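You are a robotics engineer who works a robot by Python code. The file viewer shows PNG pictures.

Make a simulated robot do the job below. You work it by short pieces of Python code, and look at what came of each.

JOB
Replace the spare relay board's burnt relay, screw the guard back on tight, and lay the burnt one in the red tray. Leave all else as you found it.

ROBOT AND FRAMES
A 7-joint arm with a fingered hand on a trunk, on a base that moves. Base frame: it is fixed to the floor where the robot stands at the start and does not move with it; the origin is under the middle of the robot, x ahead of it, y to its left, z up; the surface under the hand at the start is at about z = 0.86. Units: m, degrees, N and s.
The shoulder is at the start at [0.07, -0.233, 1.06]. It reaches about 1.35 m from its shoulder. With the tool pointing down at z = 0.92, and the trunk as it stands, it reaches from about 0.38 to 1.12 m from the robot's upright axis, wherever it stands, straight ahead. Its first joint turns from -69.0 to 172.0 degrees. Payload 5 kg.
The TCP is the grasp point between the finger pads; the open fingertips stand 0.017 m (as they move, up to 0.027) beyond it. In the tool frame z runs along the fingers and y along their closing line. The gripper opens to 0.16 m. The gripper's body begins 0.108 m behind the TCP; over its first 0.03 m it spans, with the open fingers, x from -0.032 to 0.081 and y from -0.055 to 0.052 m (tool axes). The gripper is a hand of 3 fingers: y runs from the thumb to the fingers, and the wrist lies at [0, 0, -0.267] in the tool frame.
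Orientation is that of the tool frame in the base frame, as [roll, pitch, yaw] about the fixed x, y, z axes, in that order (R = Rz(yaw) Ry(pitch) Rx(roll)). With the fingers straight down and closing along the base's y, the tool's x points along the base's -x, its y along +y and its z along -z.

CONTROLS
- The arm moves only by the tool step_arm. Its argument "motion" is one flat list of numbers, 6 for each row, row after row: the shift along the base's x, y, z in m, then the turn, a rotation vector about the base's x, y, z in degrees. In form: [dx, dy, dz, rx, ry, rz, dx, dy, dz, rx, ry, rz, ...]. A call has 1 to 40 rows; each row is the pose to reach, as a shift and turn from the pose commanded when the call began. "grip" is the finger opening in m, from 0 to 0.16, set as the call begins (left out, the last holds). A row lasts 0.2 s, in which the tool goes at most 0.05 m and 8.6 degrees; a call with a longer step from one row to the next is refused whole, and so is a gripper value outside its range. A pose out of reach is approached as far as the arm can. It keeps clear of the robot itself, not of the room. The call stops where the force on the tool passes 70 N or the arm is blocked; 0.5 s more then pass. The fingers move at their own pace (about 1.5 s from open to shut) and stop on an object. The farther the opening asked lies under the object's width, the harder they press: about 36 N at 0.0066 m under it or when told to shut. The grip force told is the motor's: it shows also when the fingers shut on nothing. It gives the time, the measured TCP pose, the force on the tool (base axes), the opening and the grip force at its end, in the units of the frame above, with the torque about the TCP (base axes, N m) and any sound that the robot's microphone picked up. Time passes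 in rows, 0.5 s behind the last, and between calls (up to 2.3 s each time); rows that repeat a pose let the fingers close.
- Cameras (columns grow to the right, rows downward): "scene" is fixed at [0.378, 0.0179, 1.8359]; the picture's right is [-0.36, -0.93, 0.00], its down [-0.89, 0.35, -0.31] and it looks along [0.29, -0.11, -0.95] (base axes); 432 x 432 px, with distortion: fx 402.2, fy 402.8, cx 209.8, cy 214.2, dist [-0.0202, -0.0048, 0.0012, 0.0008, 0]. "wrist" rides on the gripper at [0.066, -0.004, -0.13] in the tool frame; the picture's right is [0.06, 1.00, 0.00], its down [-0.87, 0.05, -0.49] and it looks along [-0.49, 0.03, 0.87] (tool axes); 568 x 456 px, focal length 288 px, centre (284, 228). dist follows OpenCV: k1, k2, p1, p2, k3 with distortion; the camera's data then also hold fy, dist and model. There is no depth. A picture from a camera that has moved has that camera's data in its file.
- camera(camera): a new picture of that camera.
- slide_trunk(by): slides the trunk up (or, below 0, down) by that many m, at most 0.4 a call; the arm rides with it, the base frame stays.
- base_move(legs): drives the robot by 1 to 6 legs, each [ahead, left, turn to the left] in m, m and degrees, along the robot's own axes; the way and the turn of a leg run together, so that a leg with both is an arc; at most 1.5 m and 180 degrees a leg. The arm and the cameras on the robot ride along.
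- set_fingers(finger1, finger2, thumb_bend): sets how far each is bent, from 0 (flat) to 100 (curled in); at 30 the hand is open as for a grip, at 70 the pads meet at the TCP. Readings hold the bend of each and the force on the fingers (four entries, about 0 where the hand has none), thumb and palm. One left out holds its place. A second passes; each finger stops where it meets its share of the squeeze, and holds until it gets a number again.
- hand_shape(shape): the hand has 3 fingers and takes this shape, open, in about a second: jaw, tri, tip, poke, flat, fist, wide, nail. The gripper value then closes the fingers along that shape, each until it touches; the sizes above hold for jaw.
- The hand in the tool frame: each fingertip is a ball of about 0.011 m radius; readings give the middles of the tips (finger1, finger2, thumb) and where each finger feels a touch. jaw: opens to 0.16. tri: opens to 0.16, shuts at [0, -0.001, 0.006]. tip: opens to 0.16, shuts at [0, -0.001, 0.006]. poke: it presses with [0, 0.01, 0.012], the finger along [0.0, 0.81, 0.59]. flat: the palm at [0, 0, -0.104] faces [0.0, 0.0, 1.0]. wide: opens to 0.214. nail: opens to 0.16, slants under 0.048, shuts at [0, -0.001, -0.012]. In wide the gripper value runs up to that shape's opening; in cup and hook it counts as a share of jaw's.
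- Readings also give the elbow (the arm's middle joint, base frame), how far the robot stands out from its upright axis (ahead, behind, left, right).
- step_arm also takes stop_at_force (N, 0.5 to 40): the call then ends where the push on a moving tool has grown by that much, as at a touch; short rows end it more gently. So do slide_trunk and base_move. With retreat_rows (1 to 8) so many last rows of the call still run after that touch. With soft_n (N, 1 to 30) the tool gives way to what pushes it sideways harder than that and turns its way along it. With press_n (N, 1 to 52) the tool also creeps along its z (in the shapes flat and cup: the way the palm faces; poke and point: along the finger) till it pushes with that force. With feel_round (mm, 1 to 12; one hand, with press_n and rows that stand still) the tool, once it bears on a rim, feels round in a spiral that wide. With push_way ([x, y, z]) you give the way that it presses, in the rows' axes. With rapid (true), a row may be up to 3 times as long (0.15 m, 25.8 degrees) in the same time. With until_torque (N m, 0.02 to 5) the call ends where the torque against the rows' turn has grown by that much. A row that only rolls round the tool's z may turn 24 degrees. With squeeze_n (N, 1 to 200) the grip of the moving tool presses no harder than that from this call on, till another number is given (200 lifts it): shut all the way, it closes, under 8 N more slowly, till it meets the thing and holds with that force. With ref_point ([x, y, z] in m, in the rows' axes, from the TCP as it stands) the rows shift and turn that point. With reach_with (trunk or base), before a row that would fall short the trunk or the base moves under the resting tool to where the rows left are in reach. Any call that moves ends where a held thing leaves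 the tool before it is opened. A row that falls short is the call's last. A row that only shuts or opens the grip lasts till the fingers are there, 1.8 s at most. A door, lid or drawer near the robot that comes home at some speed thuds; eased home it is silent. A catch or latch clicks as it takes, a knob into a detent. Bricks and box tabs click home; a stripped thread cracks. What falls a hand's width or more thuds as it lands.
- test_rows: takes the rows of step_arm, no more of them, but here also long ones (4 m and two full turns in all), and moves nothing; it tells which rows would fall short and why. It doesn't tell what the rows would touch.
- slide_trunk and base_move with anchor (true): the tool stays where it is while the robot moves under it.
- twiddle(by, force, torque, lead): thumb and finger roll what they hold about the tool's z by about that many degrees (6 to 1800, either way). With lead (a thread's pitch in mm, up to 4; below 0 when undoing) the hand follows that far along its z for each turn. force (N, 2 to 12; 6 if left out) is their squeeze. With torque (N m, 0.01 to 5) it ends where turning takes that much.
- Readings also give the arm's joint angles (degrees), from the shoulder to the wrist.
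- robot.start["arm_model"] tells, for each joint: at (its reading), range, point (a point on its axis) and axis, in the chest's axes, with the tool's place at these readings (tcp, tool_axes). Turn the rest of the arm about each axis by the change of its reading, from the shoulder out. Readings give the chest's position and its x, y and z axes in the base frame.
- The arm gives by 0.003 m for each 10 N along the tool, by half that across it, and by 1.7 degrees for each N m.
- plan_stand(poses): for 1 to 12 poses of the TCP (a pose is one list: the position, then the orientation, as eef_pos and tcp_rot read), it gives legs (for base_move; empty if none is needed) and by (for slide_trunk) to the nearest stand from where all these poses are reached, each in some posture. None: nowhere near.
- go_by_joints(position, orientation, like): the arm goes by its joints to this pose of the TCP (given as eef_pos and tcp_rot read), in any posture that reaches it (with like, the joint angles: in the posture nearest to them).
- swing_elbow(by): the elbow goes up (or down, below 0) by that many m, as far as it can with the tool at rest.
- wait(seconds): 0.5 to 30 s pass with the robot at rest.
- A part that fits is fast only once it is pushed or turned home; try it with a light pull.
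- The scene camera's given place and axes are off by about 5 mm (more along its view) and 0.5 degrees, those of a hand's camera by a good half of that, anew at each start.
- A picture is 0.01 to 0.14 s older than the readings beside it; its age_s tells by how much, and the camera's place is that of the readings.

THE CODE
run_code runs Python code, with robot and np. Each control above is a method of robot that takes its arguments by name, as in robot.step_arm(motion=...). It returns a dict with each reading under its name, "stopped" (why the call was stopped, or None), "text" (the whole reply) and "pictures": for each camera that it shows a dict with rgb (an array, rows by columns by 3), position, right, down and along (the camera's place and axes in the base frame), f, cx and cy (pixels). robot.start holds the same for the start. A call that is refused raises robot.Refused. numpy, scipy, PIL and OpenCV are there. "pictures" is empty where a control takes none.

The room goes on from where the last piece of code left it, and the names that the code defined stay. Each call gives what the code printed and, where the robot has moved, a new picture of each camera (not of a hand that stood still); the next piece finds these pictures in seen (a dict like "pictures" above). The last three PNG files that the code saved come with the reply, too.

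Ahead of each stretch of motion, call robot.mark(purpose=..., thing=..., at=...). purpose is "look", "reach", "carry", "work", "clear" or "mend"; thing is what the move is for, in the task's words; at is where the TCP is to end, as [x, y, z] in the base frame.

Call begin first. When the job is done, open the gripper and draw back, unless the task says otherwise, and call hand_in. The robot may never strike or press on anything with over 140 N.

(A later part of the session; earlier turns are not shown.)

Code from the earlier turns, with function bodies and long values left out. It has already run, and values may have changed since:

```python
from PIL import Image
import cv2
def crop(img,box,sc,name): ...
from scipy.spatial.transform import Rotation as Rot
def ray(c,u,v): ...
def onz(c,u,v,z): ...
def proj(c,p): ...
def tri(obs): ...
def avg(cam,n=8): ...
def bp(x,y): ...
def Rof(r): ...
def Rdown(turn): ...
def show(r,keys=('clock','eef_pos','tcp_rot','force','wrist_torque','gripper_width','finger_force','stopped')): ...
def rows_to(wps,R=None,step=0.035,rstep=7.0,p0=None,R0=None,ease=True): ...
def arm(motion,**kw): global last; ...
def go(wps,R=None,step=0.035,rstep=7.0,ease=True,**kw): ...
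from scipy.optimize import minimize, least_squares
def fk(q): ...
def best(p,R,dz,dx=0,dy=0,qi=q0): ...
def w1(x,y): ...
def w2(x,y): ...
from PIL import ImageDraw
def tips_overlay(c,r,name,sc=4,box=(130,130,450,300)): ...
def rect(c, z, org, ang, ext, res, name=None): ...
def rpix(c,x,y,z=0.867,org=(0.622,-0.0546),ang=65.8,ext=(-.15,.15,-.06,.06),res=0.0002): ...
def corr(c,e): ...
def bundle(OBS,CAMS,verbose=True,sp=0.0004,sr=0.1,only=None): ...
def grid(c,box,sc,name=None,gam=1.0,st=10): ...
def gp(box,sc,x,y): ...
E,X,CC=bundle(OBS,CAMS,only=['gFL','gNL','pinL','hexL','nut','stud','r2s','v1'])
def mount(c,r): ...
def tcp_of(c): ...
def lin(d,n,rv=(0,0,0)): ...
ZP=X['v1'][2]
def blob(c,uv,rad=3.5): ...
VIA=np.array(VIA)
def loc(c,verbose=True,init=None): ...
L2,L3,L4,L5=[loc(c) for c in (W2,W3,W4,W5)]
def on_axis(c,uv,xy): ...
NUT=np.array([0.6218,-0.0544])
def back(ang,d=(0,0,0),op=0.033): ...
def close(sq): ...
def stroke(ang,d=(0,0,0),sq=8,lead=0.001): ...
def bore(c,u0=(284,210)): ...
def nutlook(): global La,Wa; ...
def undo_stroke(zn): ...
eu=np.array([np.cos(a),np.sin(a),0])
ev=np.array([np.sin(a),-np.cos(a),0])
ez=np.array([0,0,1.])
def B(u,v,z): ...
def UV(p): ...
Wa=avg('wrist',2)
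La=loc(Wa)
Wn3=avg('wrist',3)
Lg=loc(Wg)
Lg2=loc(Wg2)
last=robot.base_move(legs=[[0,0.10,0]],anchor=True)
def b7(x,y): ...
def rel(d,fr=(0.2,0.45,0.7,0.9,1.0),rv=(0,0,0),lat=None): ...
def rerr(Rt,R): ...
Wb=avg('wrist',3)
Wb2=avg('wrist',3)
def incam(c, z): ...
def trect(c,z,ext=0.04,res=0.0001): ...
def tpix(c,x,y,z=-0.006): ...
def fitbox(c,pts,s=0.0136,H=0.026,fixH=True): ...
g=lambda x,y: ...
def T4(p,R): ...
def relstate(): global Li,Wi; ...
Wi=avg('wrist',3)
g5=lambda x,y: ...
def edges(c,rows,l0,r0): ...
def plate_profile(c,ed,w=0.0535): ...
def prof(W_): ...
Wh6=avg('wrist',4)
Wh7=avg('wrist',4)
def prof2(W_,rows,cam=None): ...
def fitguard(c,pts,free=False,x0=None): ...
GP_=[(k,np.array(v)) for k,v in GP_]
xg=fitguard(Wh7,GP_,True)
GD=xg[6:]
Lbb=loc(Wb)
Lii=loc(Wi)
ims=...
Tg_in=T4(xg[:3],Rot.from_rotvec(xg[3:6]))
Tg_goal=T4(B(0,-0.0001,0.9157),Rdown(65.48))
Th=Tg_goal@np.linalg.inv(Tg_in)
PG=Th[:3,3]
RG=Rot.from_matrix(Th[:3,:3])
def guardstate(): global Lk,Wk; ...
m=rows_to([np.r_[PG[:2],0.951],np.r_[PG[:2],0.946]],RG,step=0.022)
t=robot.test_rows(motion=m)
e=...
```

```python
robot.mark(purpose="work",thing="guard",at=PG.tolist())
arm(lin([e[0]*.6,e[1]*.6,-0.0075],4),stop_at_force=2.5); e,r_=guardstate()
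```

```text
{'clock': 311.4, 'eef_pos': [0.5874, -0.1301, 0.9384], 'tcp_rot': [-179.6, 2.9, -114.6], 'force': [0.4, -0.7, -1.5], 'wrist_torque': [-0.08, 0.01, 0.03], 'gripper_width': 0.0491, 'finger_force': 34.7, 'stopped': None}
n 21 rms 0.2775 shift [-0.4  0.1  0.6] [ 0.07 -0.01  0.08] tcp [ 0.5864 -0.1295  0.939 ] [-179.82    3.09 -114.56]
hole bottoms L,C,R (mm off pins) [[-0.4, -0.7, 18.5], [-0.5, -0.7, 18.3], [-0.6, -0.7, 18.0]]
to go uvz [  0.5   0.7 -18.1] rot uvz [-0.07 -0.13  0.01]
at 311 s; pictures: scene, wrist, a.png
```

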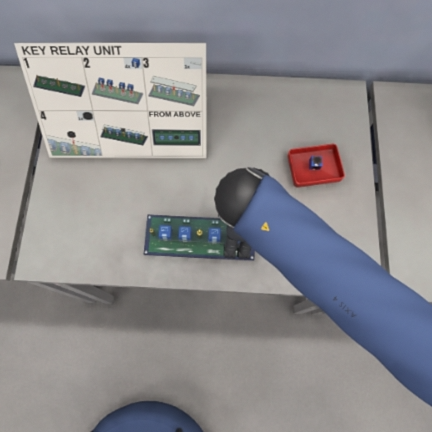

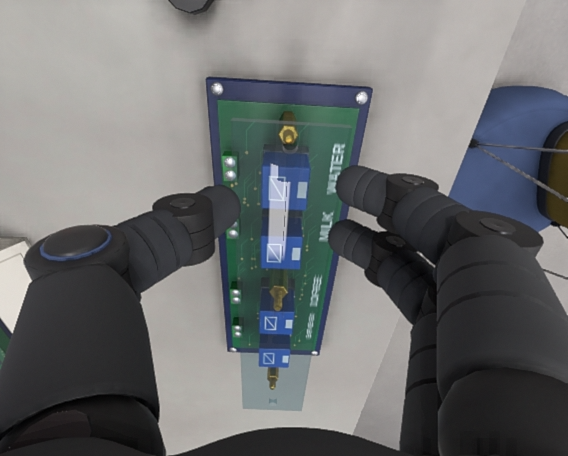

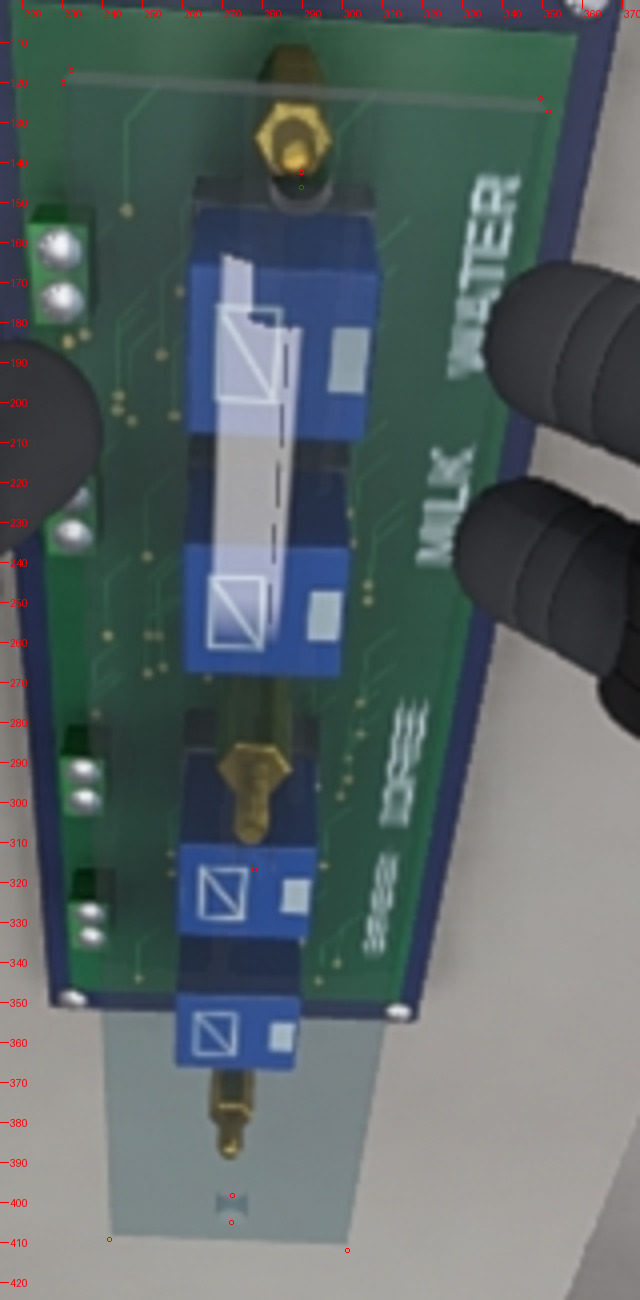

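```python
m=[]
for z in (-0.0003,-0.0015,-0.003,-0.005,-0.007): m+=[float(e[0]*.8),float(e[1]*.8),z,0,0,0]
arm(m,stop_at_force=2.5); print(last.get('touch')); e,r_=guardstate()
```

```text
{'clock': 312.7, 'eef_pos': [0.5891, -0.1303, 0.9308], 'tcp_rot': [-179.7, 2.9, -114.6], 'force': [0.3, -0.8, -0.2], 'wrist_torque': [-0.07, 0.04, 0.04], 'gripper_width': 0.0491, 'finger_force': 34.8, 'stopped': None}
[[0.0151, 0.0284, 0.0067], [-0.0153, 0.0276, 0.0067], [-0.0003, -0.0264, 0.0063]]
n 21 rms 0.213 shift [ 0.6  0.1 -0.2] [-0.01  0.01 -0.02] tcp [ 0.5881 -0.1298  0.9317] [-179.87    3.13 -114.5 ]
hole bottoms L,C,R (mm off pins) [[0.1, 0.8, 11.4], [-0.0, 0.9, 11.1], [-0.1, 1.0, 10.7]]
to go uvz [  0.   -1.  -10.8] rot uvz [-0.12 -0.17 -0.05]
at 313 s; pictures: scene, wrist, a.png
```

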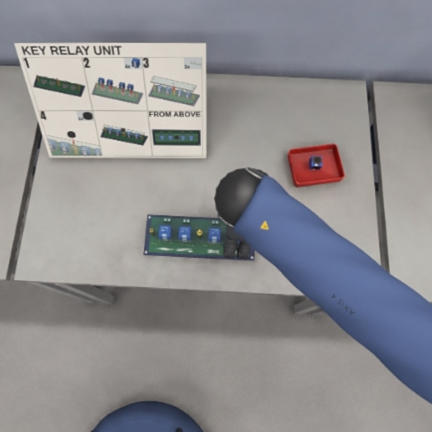

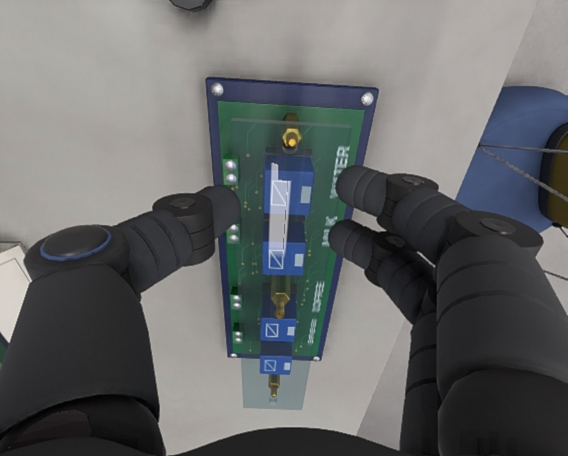

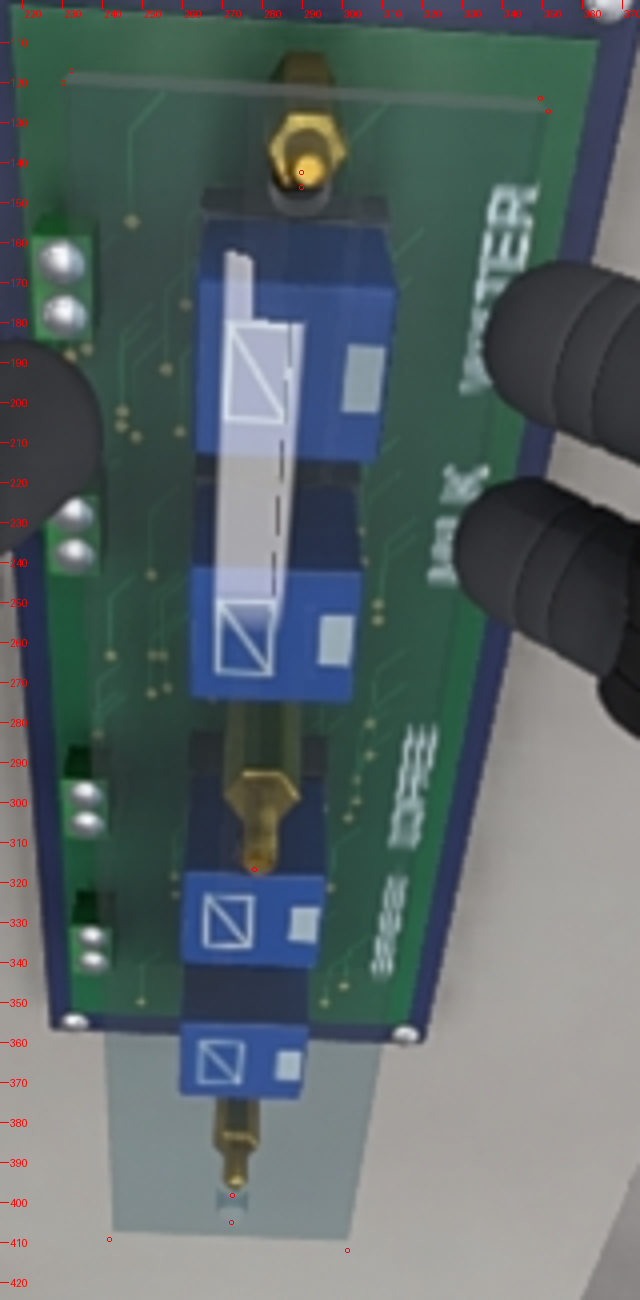

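```python
d=-0.0002*ev; m=[]
for z in (-0.0005,-0.002,-0.004,-0.006,-0.008,-0.010,-0.012,-0.014): m+=[float(d[0]),float(d[1]),z,0,0,0]
arm(m,stop_at_force=4); print(last.get('touch'),[l for l in last['text'].split('\n') if 'heard' in l]); e,r_=guardstate()
Image.fromarray(np.vstack([rect(c,0.9157,NUT,65.7,(-.15,.15,-.04,.04),0.0002) for c in (Lg,Lk)])).save('b.png')
```

```text
{'clock': 314.2, 'eef_pos': [0.5896, -0.1301, 0.9266], 'tcp_rot': [-179.7, 2.9, -114.7], 'force': [-2.6, -0.6, -1.7], 'wrist_torque': [-0.11, 0.05, -0.02], 'gripper_width': 0.0491, 'finger_force': 35.0, 'stopped': "stopped in row 5: the force on the tool changed by as much as was asked; the commanded pose now lies on the row's line, as far along as the tool got"}
[[0.0156, 0.0272, 0.0057], [-0.0145, 0.0278, 0.0069], [0.0002, -0.0257, 0.0076]] []
n 20 rms 0.18 shift [-0.3  0.4 -0.7] [0.02 0.12 0.  ] tcp [ 0.5881 -0.129   0.927 ] [-179.93    3.05 -114.57]
hole bottoms L,C,R (mm off pins) [[0.8, 0.7, 6.4], [0.7, 0.6, 6.2], [0.6, 0.7, 6.1]]
to go uvz [-0.7 -0.6 -6.1] rot uvz [-0.18 -0.08  0.01]
at 314 s; pictures: scene, wrist, a.png, b.png
```

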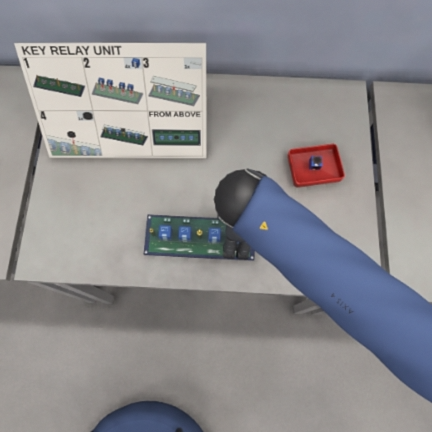

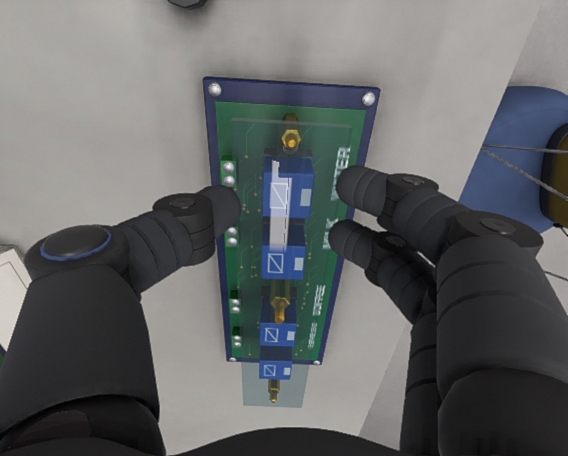

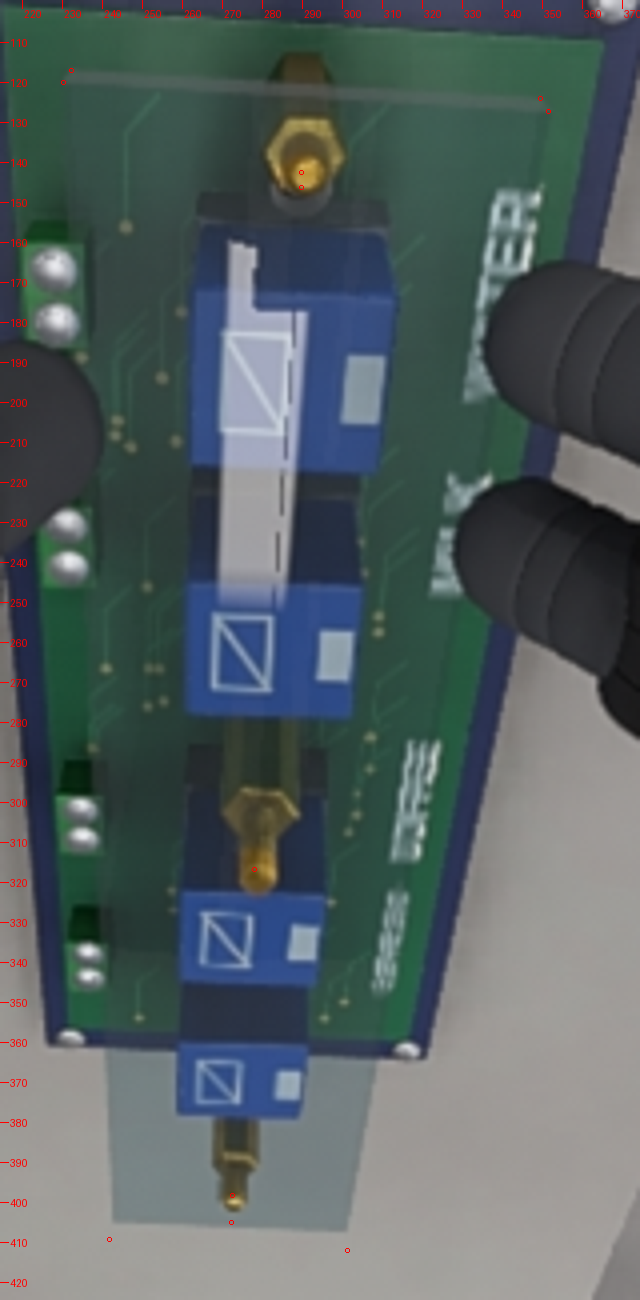

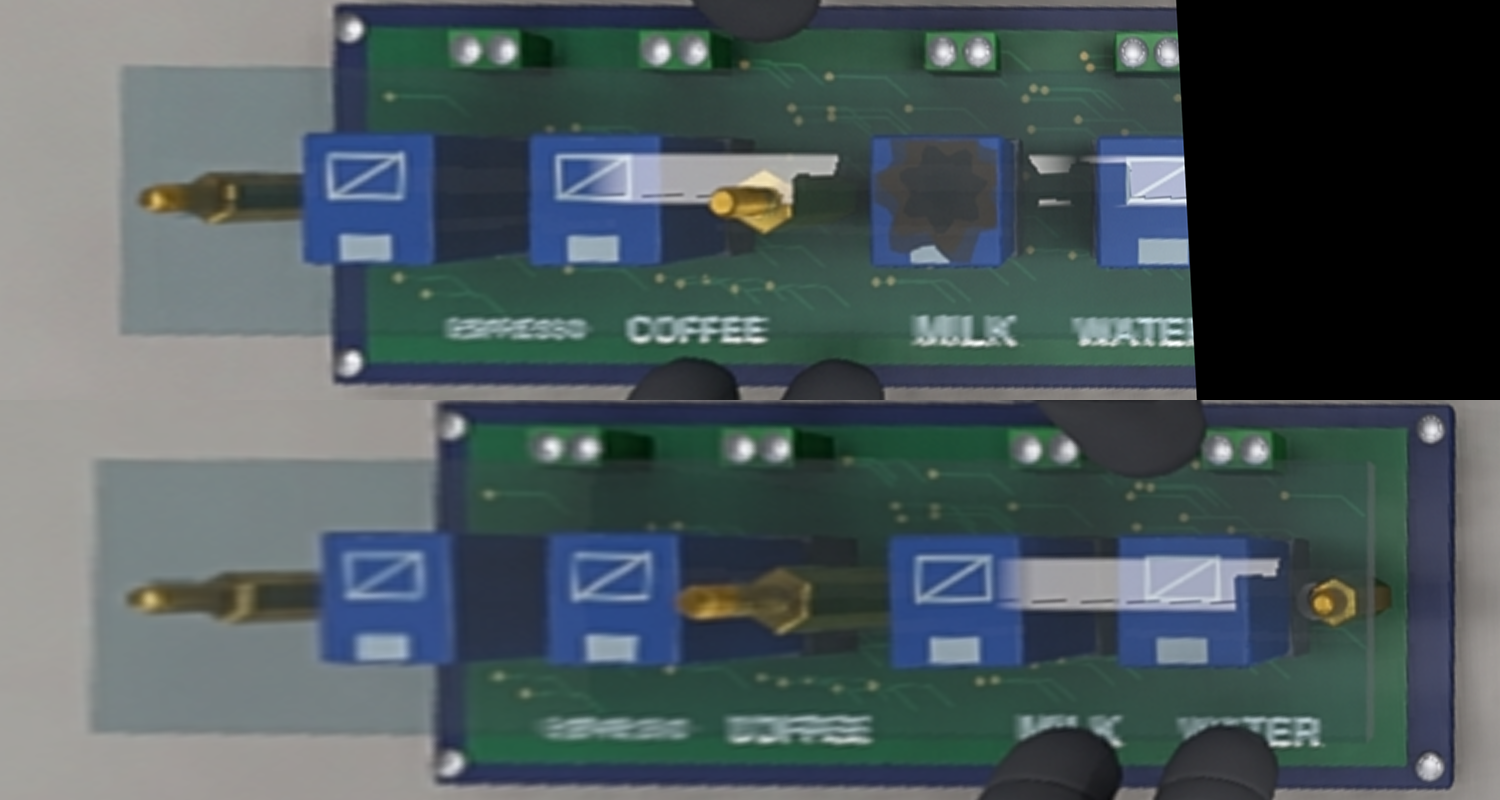

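```python
d=np.array([-0.0005,-0.0001]); m=[]
for z in (-0.0005,-0.002,-0.0035,-0.005,-0.0065,-0.008,-0.009): m+=[float(d[0]),float(d[1]),z,0,0,0]
arm(m,stop_at_force=7); print(last.get('touch'),[l for l in last['text'].split('\n') if 'heard' in l]); e,r_=guardstate()
Image.fromarray(np.vstack([rect(c,0.9157,NUT,65.7,(-.15,.15,-.04,.04),0.0002) for c in (Lg,Lk)])).save('b.png')
```

```text
{'clock': 316.4, 'eef_pos': [0.5883, -0.1304, 0.9217], 'tcp_rot': [-179.7, 2.9, -114.6], 'force': [-1.2, 2.3, 0.2], 'wrist_torque': [0.0, -0.01, -0.04], 'gripper_width': 0.0491, 'finger_force': 34.5, 'stopped': "stopped in row 7: the force on the tool changed by as much as was asked; the commanded pose now lies on the row's line, as far along as the tool got"}
[[0.0146, 0.0281, 0.0057], [-0.0147, 0.0284, 0.0074], [0.0006, -0.0256, 0.0066]] []
n 18 rms 0.16949999999999998 shift [0.1 0.5 0.4] [ 0.1  -0.01  0.05] tcp [ 0.5874 -0.1298  0.9216] [-179.87    3.16 -114.57]
hole bottoms L,C,R (mm off pins) [[-0.2, 0.4, 1.3], [-0.3, 0.4, 0.9], [-0.4, 0.4, 0.5]]
to go uvz [ 0.3 -0.4 -0.6] rot uvz [-0.11 -0.19  0.02]
at 316 s; pictures: scene, wrist, a.png, b.png
```

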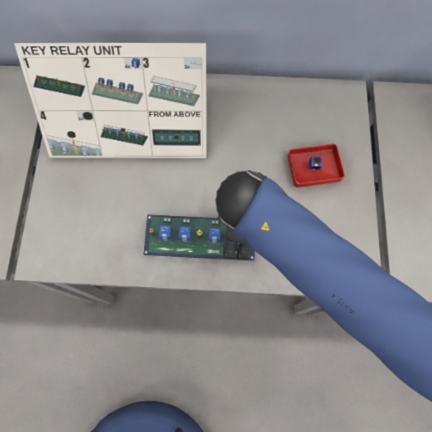

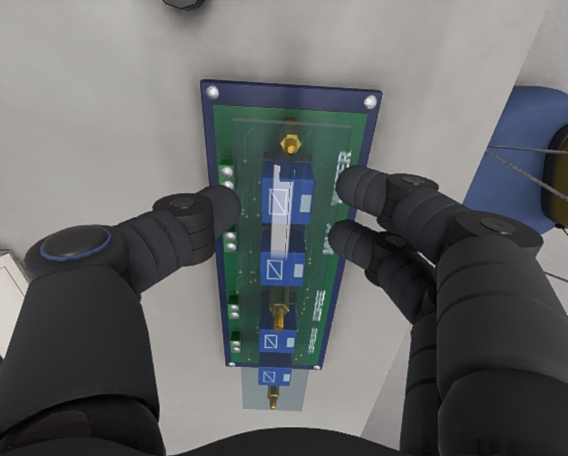

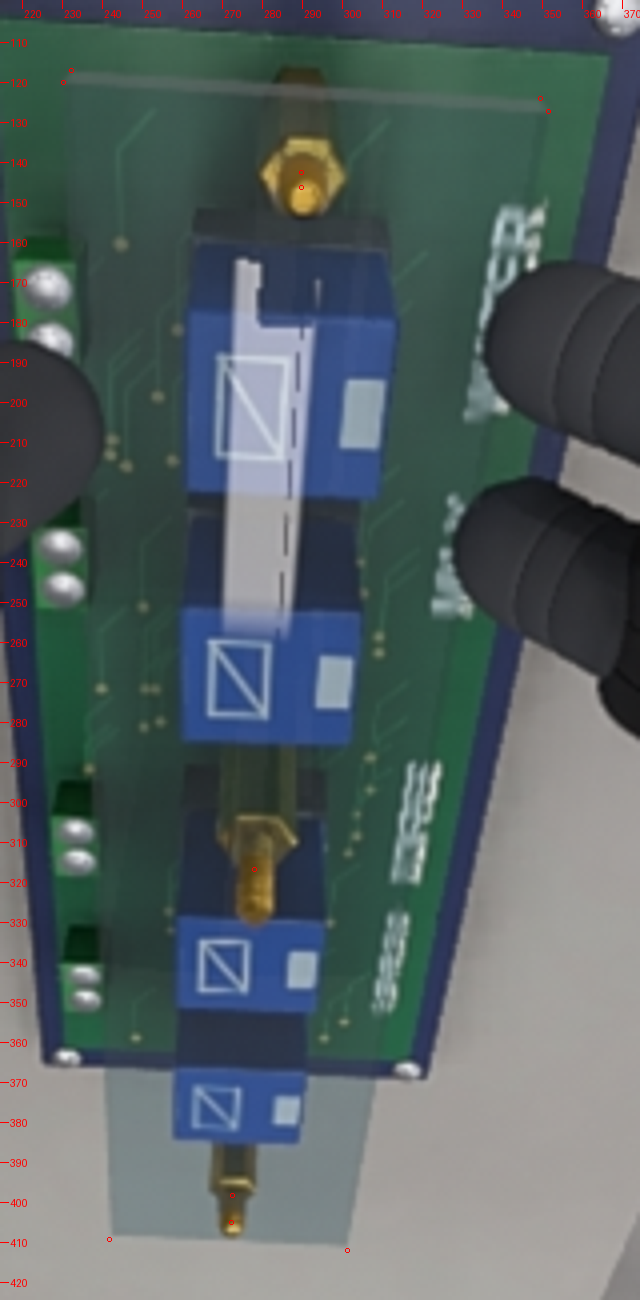

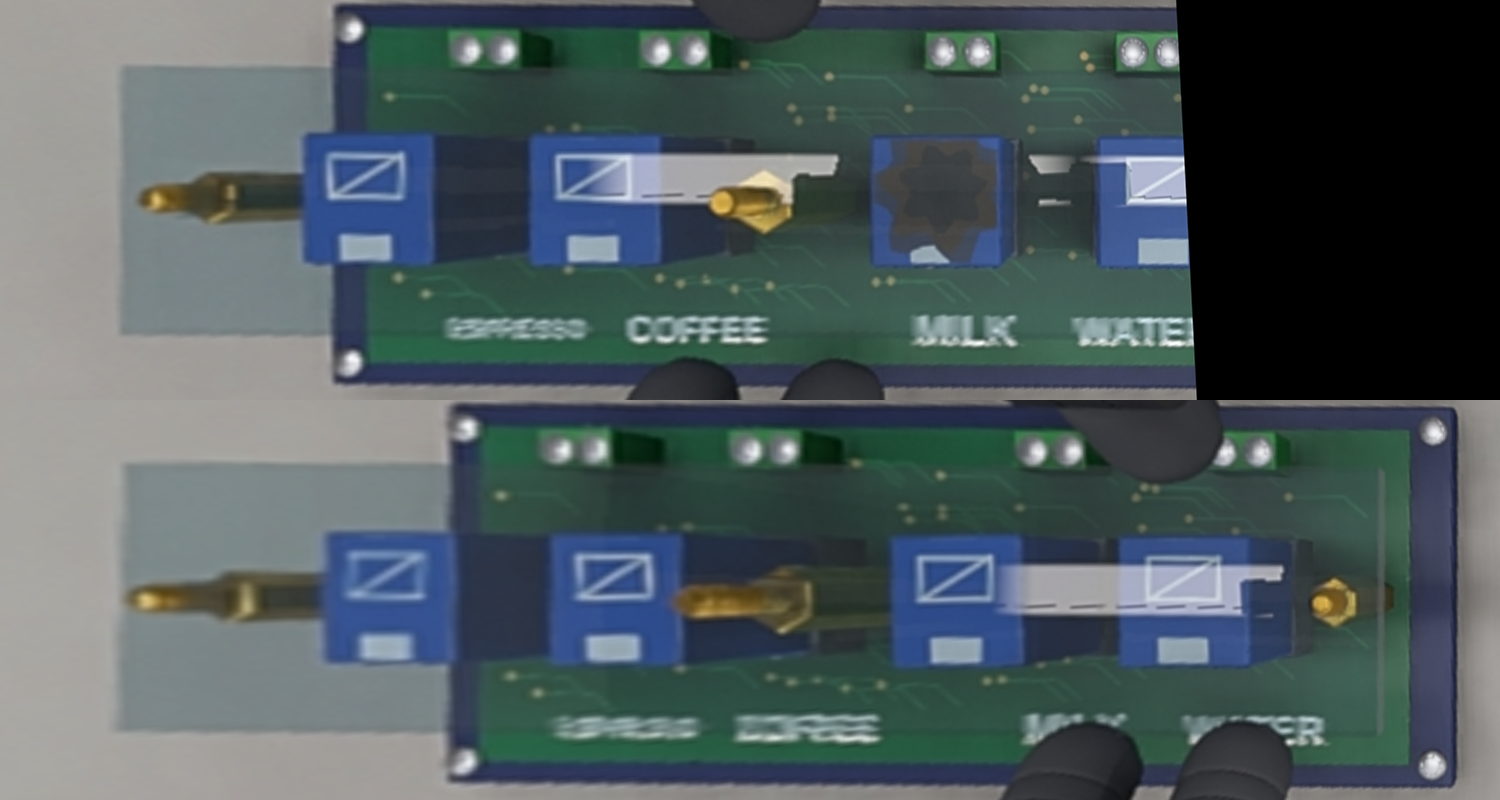

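```python
Ln3=loc(Wn3); NT=onz(Ln3,290.2,185.3,0.877); print(UV(NT),UV(onz(corr(Wn3,E),290.2,185.3,0.877)))
robot.mark(purpose="clear",thing="guard",at=B(-0.083,0,0.955).tolist())
arm([0,0,0,0,0,0]*3+[0,0,0.006,0,0,0, 0,0,0.018,0,0,0, 0,0,0.03,0,0,0],grip=0.068); print([l for l in last['text'].split('\n') if 'heard' in l])
Wk=avg('wrist',3); Lk=loc(Wk)
Image.fromarray(np.vstack([rect(c,0.9157,NUT,65.7,(-.15,.15,-.04,.04),0.0002) for c in (Lg,Lk)])).save('b.png')
robot.mark(purpose="reach",thing="guard's thumb nut",at=np.r_[NT[:2],0.8795].tolist())
go([np.r_[NT[:2],0.955]+0.005*eu,np.r_[NT[:2],0.90]],Rdown(65.5),step=0.028,grip=0.042)
Wm=avg('wrist',3); Lm=loc(Wm); u=bore(Wm,proj(Lm,NT)); NT2=onz(Lm,*u,0.877); print(u,UV(NT2),UV(Lm['tcp']))
grid(Wm,(235,145,335,255),8,'a.png',gam=.6)
```

```text
n 9 rms 0.31949999999999995 shift [-0.1  1.  -0.1] [0.   0.02 0.08] tcp [ 0.6008 -0.243   0.9159] [ 1.7962e+02  1.0000e-01 -1.1410e+02]
[-0.1811  0.0553  0.877 ] [-0.182  0.056  0.877]
{'clock': 318.9, 'eef_pos': [0.5884, -0.1285, 0.9513], 'tcp_rot': [-179.6, 3.1, -114.6], 'force': [0.5, -0.2, 0.7], 'wrist_torque': [0.01, 0.02, 0.01], 'gripper_width': 0.0677, 'finger_force': 0.0, 'stopped': None}
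[]
n 21 rms 0.22949999999999998 shift [0.9 0.1 1.5] [ 0.05 -0.02 -0.03] tcp [ 0.5875 -0.1287  0.9523] [-179.74    3.18 -114.6 ]
{'clock': 320.7, 'eef_pos': [0.5981, -0.2421, 0.9001], 'tcp_rot': [179.8, 0.0, -114.4], 'force': [0.2, -0.3, -1.0], 'wrist_torque': [0.03, -0.02, -0.03], 'gripper_width': 0.0413, 'finger_force': 0.2, 'stopped': None}
n 8 rms 0.255 shift [0.6 1.  0.9] [ 0.05 -0.05 -0.  ] tcp [ 0.5968 -0.2405  0.9006] [ 179.81    0.21 -114.42]
[283.747928   194.12027796] [-0.1808  0.0549  0.877 ] [-0.1799  0.0538  0.9006]
at 321 s; pictures: scene, wrist, b.png, a.png
```

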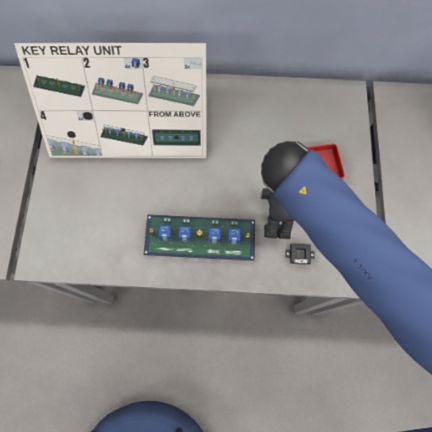

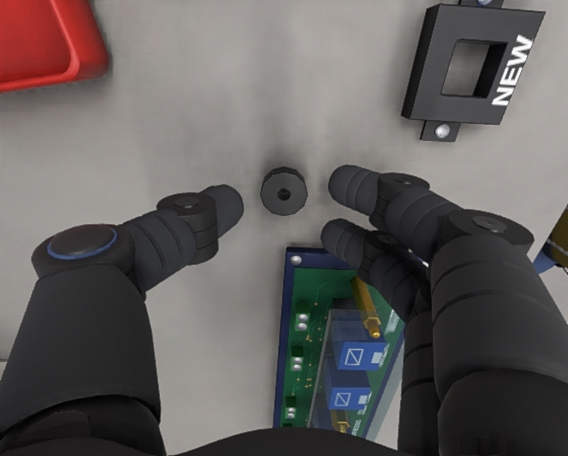

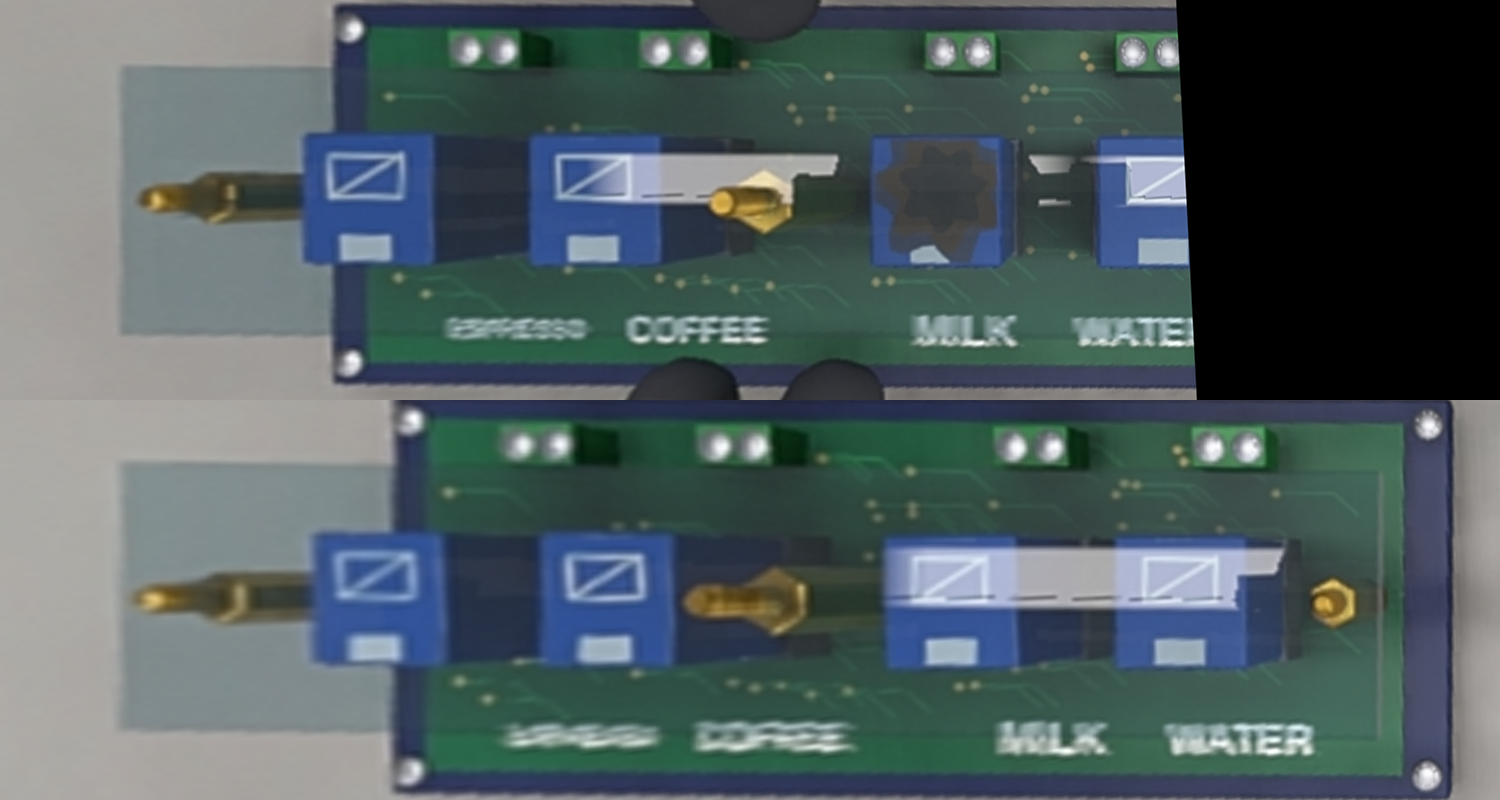

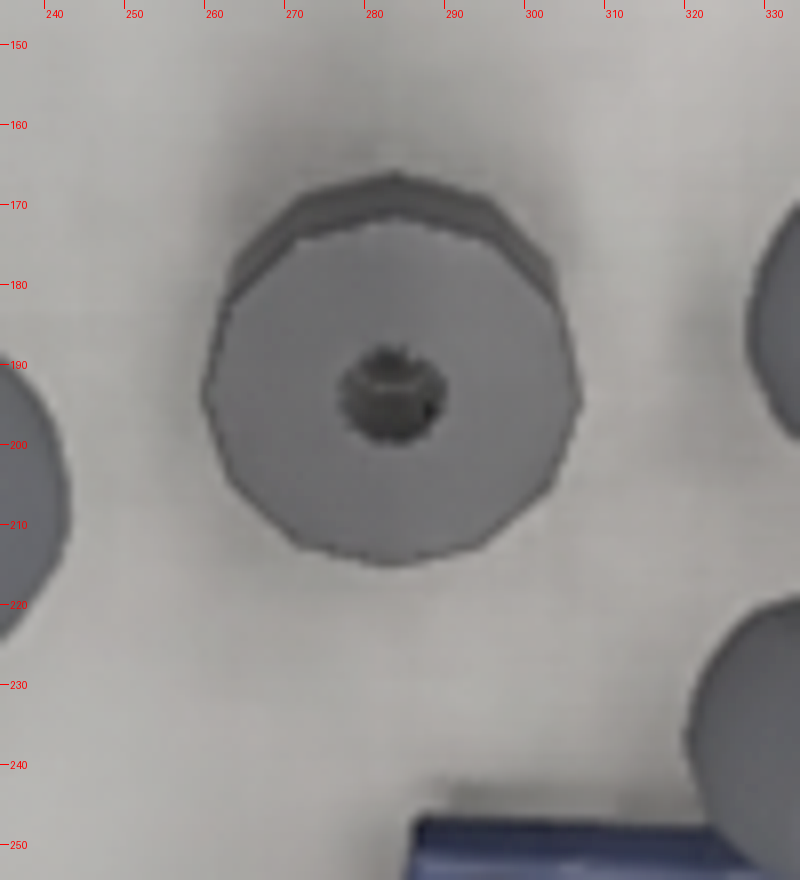

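```python
d=-0.0005*eu+0.0007*ev-0.024*ez; m=[]
for f,g_ in ((0.2,.5),(0.45,1),(0.62,1),(0.74,1),(0.83,1),(0.92,1),(1,1)): m+=[float(d[0]*g_),float(d[1]*g_),float(d[2]*f),0,0,0]
arm(m,stop_at_force=2.5,grip=0.032)
Wm1=avg('wrist',2)
arm([0,0,0,0,0,0]*5,grip=0.0,squeeze_n=10); print(last['finger forces'],last['fingertips'],last.get('touch'))
Wm2=avg('wrist',3); print(bore(Wm1),bore(Wm2))
Image.fromarray(np.hstack([np.array(grid(w,(245,165,325,250),9,gam=.55)) for w in (Wm1,Wm2)])).save('a.png')
```

```text
{'clock': 322.6, 'eef_pos': [0.5992, -0.2425, 0.8785], 'tcp_rot': [179.8, 0.0, -114.5], 'force': [-0.3, -0.5, 0.4], 'wrist_torque': [0.01, 0.0, -0.01], 'gripper_width': 0.0314, 'finger_force': 0.1, 'stopped': "stopped in row 7: the force on the tool changed by as much as was asked; the commanded pose now lies on the row's line, as far along as the tool got"}
{'clock': 324.2, 'eef_pos': [0.5992, -0.2425, 0.8785], 'tcp_rot': [179.9, 0.0, -114.5], 'force': [-0.7, 0.0, -0.4], 'wrist_torque': [-0.01, -0.01, -0.01], 'gripper_width': 0.0154, 'finger_force': 7.8, 'stopped': None}
[3.3, 2.6, 0.0, 0.0, 6.4, 0.0] [[0.0152, 0.0173, 0.0068], [-0.0143, 0.0166, 0.0056], [-0.0003, -0.0203, 0.0053]] [[0.0092, 0.0111, 0.0055], [-0.0089, 0.0128, 0.0056], [0.0002, -0.0113, 0.0062]]
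[285.24877637 212.66266863] [288.40085822 211.74011508]
at 324 s; pictures: scene, wrist, a.png
```

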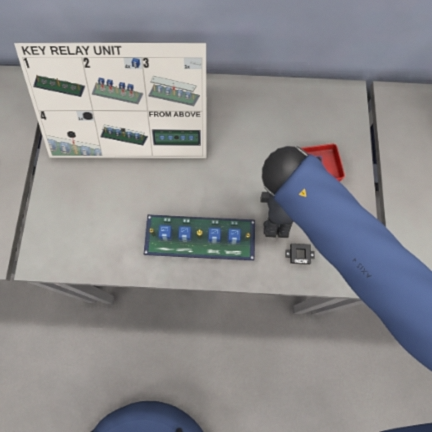

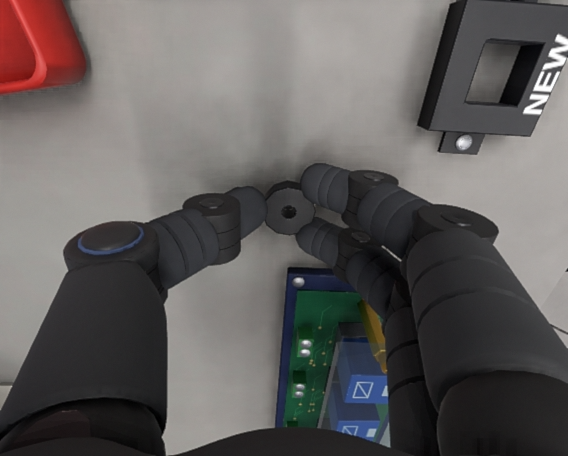

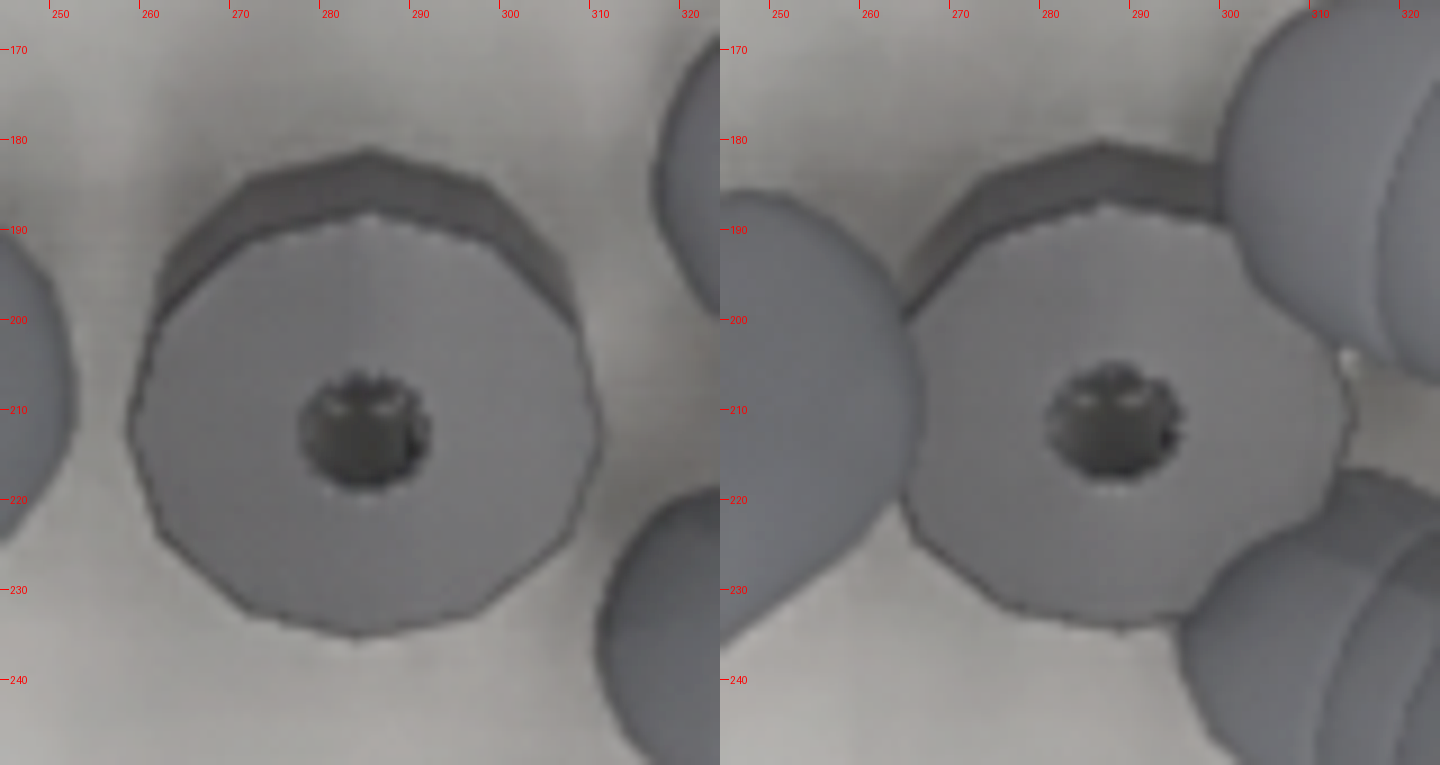

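```python
def nut_in_hand(W_,dz=0.0018):
    u=bore(W_,(287,211)); cc=incam(W_,0); o,d=ray(cc,*u); return o+d*(dz-o[2])/d[2]
nh=nut_in_hand(Wm2); print(nh)
RN=Rdown(200); PN=np.r_[NUT,0.9305]-RN.apply(nh); print(PN)
robot.mark(purpose="carry",thing="guard's thumb nut",at=(PN+[0,0,0.004]).tolist())
p=np.array(last['eef_pos'])
arm([0,0,0.003,0,0,0, 0,0,0.010,0,0,0, 0,0,0.022,0,0,0, 0,0,0.04,0,0,0]); print(last['finger forces'])
if last['stopped'] is None:
    p=np.array(last['eef_pos'])
    m=rows_to([np.r_[p[:2],0.962],np.r_[PN[:2],0.962],np.r_[PN[:2],0.949]],RN,step=0.03,rstep=8)
    t=robot.test_rows(motion=m); print(t['text'])
    if 'would fall short' not in t['text']:
        arm(m); print(last['joint angles'],last['finger forces'])
def nutstate(dz=0.0018):
    global Wa,La,nh
    Wa=avg('wrist',4); La=loc(Wa); nh=nut_in_hand(Wa,dz); P=La['tcp']+La['R'].apply(nh)
    print('in hand',(nh*1000).round(1),'nut top',P.round(4),'off',((P[:2]-NUT)*1000).round(1)); 
    im=grid(Wa,(245,160,325,250),10,gam=.55); d=ImageDraw.Draw(im)
    for z,col in ((0.9268,(255,0,0)),(0.9097,(0,255,255))):
        x,y=(proj(La,np.r_[NUT,z])+.5-[245,160])*10; d.ellipse([x-3,y-3,x+3,y+3],outline=col)
    im.save('a.png'); return P
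P=nutstate()
```

```text
[0.00050322 0.00126358 0.0018    ]
[ 0.62089496 -0.05338473  0.9323    ]
{'clock': 325.6, 'eef_pos': [0.5981, -0.2427, 0.9182], 'tcp_rot': [179.9, 0.1, -114.5], 'force': [0.3, -0.1, 0.2], 'wrist_torque': [0.0, -0.01, 0.0], 'gripper_width': 0.0163, 'finger_force': 10.6, 'stopped': None}
[4.5, 4.4, 0.0, 0.0, 8.9, 0.1]
every row is in reach
fingertips at the last pose, as now bent (base frame): [[0.641, -0.065, 0.945], [0.613, -0.076, 0.944], [0.614, -0.036, 0.947]]
{'clock': 330.5, 'eef_pos': [0.6212, -0.0555, 0.9503], 'tcp_rot': [-179.6, -0.5, 20.1], 'force': [0.3, 0.5, 0.2], 'wrist_torque': [0.01, -0.02, 0.0], 'gripper_width': 0.0163, 'finger_force': 9.9, 'stopped': None}
[-15.0, 136.1, 12.8, 115.8, -60.4, 35.4, -152.6] [4.7, 4.5, 0.1, 0.1, 8.9, 0.0]
n 10 rms 0.276 shift [-0.2 -0.9  0.1] [-0.21  0.02 -0.09] tcp [ 0.6208 -0.0573  0.9503] [-179.93   -0.2    20.06]
in hand [0.3 1.1 1.8] nut top [ 0.6215 -0.0582  0.9485] off [-0.3 -3.8]
at 330 s; pictures: scene, wrist, a.png
```

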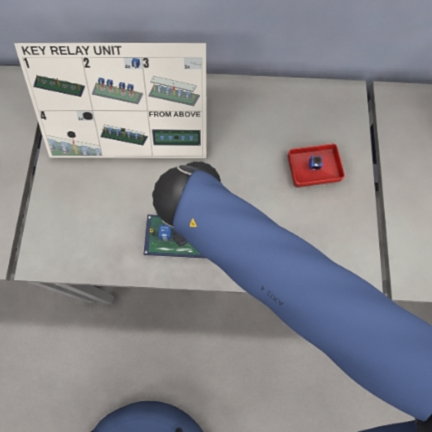

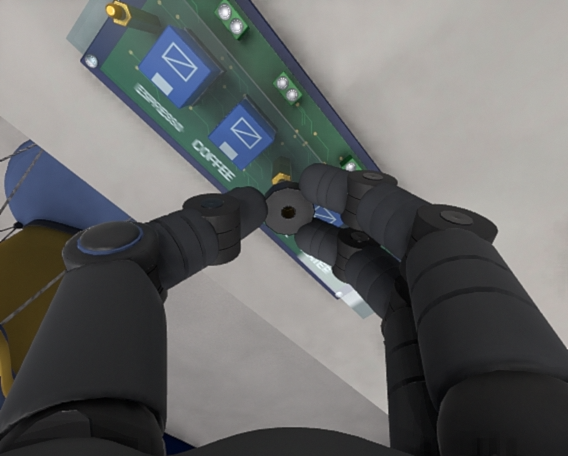

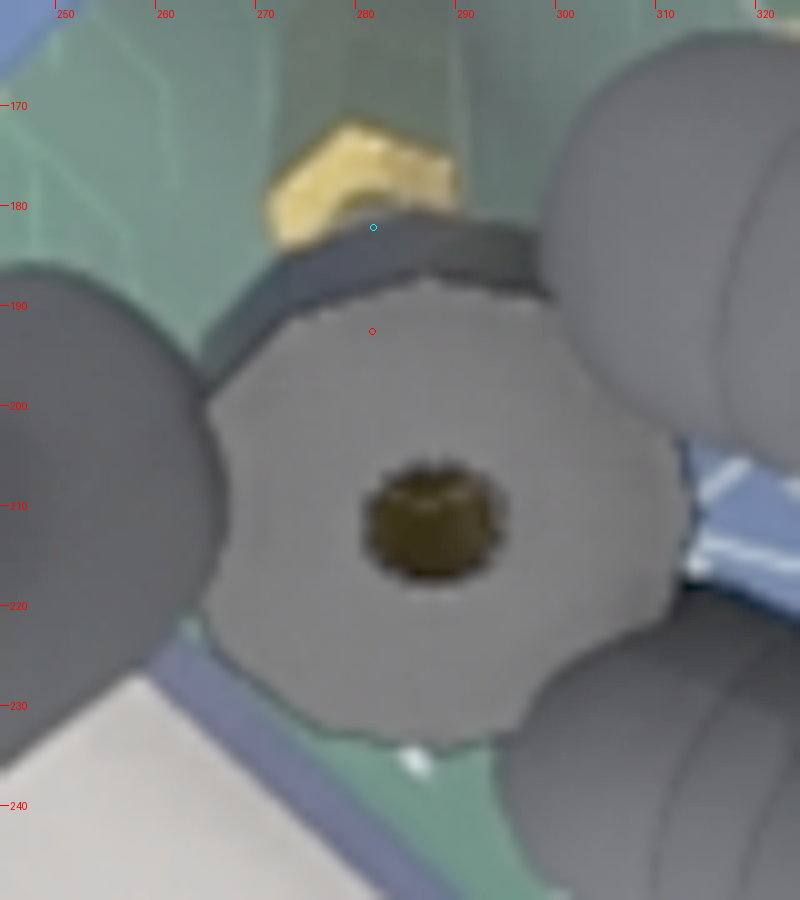

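```python
def find_vias(c):
    im=c['rgb'].astype(float); s=im[...,0]-0.5*im[...,2]
    dog=cv2.GaussianBlur(s,(0,0),1.2)-cv2.GaussianBlur(s,(0,0),3.5)
    from scipy.ndimage import maximum_filter
    ys,xs=np.where((dog==maximum_filter(dog,5))&(dog>7)); out=[]
    for x,y in zip(xs,ys):
        px=im[y,x]
        if not(px[0]>px[2]+15 and px[1]>px[2]+15 and px[0]<px[1]*1.2): continue
        u,k=blob(c,(x,y),2.5)
        if u is None: continue
        P=onz(c,*u,ZP); q=UV(P)
        if abs(q[0])<0.124 and abs(q[1])<0.044: out.append(P)
    return np.array(out)
A_=find_vias(L2); B_=find_vias(Lii); C_=find_vias(Lg2); D_=find_vias(Lg); new=[]
for P_ in np.vstack([B_,C_]):
    ms=[Z[np.argmin(np.linalg.norm(Z-P_,axis=1))] for Z in (A_,B_,C_,D_)]; ms=[m_ for m_ in ms if np.linalg.norm(m_-P_)<0.0005]
    if len(ms)>=3 and np.linalg.norm(np.vstack([VIA]+new)-P_,axis=1).min()>0.001: new.append(np.mean(ms,0)[None])
print(len(new),[UV(n[0])[:2].tolist() for n in new]); VIA=np.vstack([VIA]+new)
P=nutstate(); print(((onz(La,280.7,181.6,0.9097)[:2]-NUT)*1000).round(1))
rect(La,ZP,NUT,65.7,(-.15,.15,-.06,.06),0.0002,'b.png')
im=Image.open('b.png'); d=ImageDraw.Draw(im)
for V in VIA:
    q=UV(V); x=(0.15-q[0])/0.0002; y=(0.06-q[1])/0.0002; d.ellipse([x-2,y-2,x+2,y+2],outline=(255,0,0))
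im.save('b.png')
```

```text
1 [[-0.0562, 0.0284]]
n 10 rms 0.273 shift [-0.2 -0.7  0.1] [-0.26  0.03 -0.08] tcp [ 0.6208 -0.0572  0.9504] [-179.97   -0.18   20.07]
in hand [0.3 1.1 1.8] nut top [ 0.6215 -0.0581  0.9486] off [-0.3 -3.7]
[0.1 0.9]
at 330 s; pictures: a.png, b.png
```

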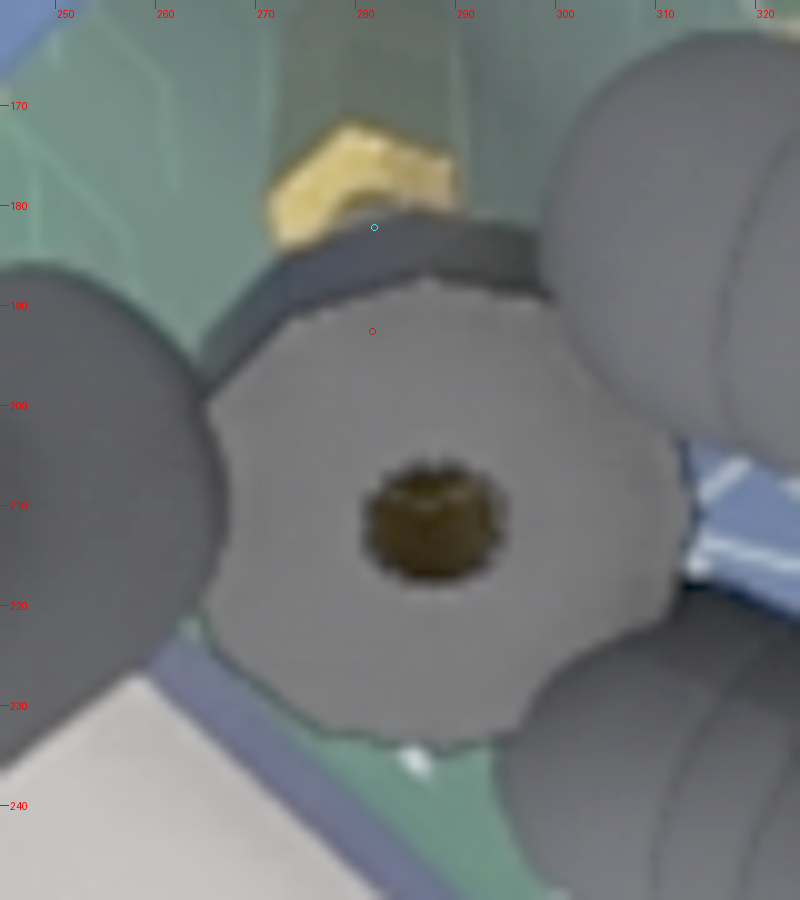

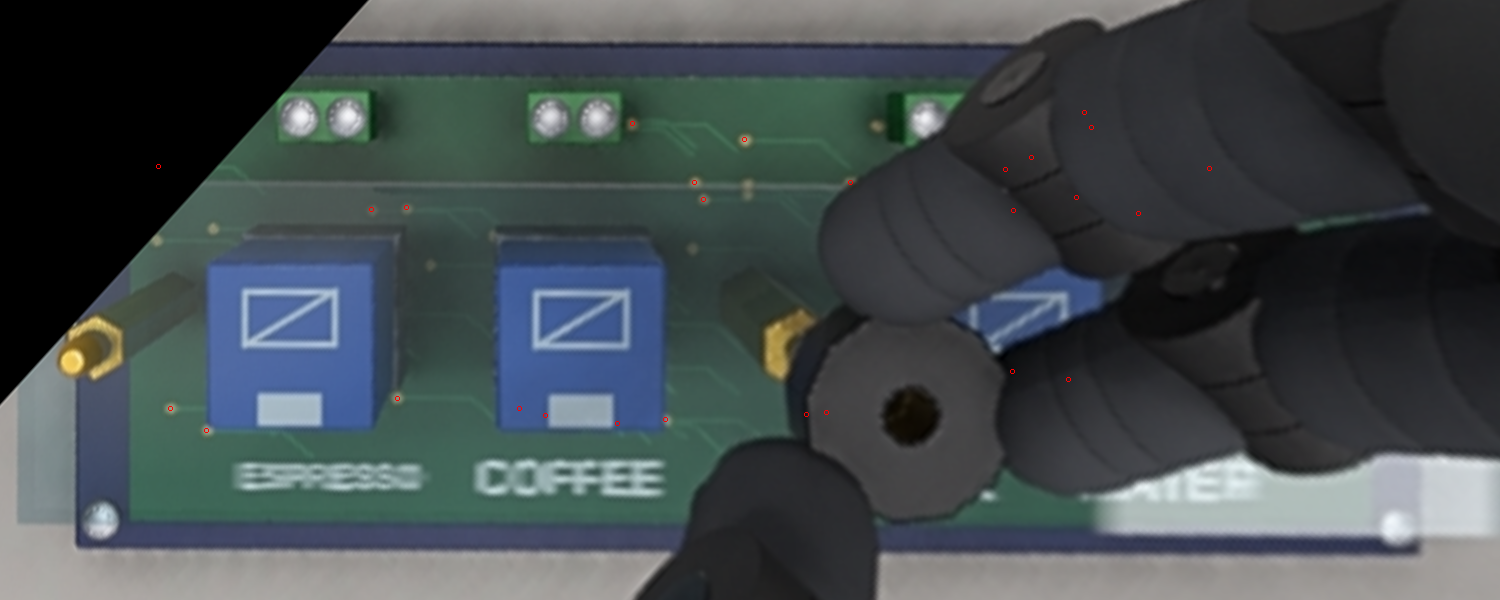

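```python
arm(rel([0.0003,0.004,-0.0045],fr=(0.3,0.65,1.0)),stop_at_force=2.5); P=nutstate()
```

```text
{'clock': 331.4, 'eef_pos': [0.6203, -0.0517, 0.9454], 'tcp_rot': [-179.6, -0.3, 20.1], 'force': [-0.1, 0.9, -0.9], 'wrist_torque': [0.04, 0.0, 0.0], 'gripper_width': 0.0163, 'finger_force': 10.1, 'stopped': None}
n 8 rms 0.1425 shift [-0.5 -1.9  0.1] [-0.05  0.04  0.02] tcp [ 0.6199 -0.0534  0.9453] [-1.7967e+02 -1.3000e-01  2.0090e+01]
in hand [0.3 1.1 1.8] nut top [ 0.6206 -0.0543  0.9435] off [-1.2  0.1]
at 331 s; pictures: scene, wrist, a.png
```

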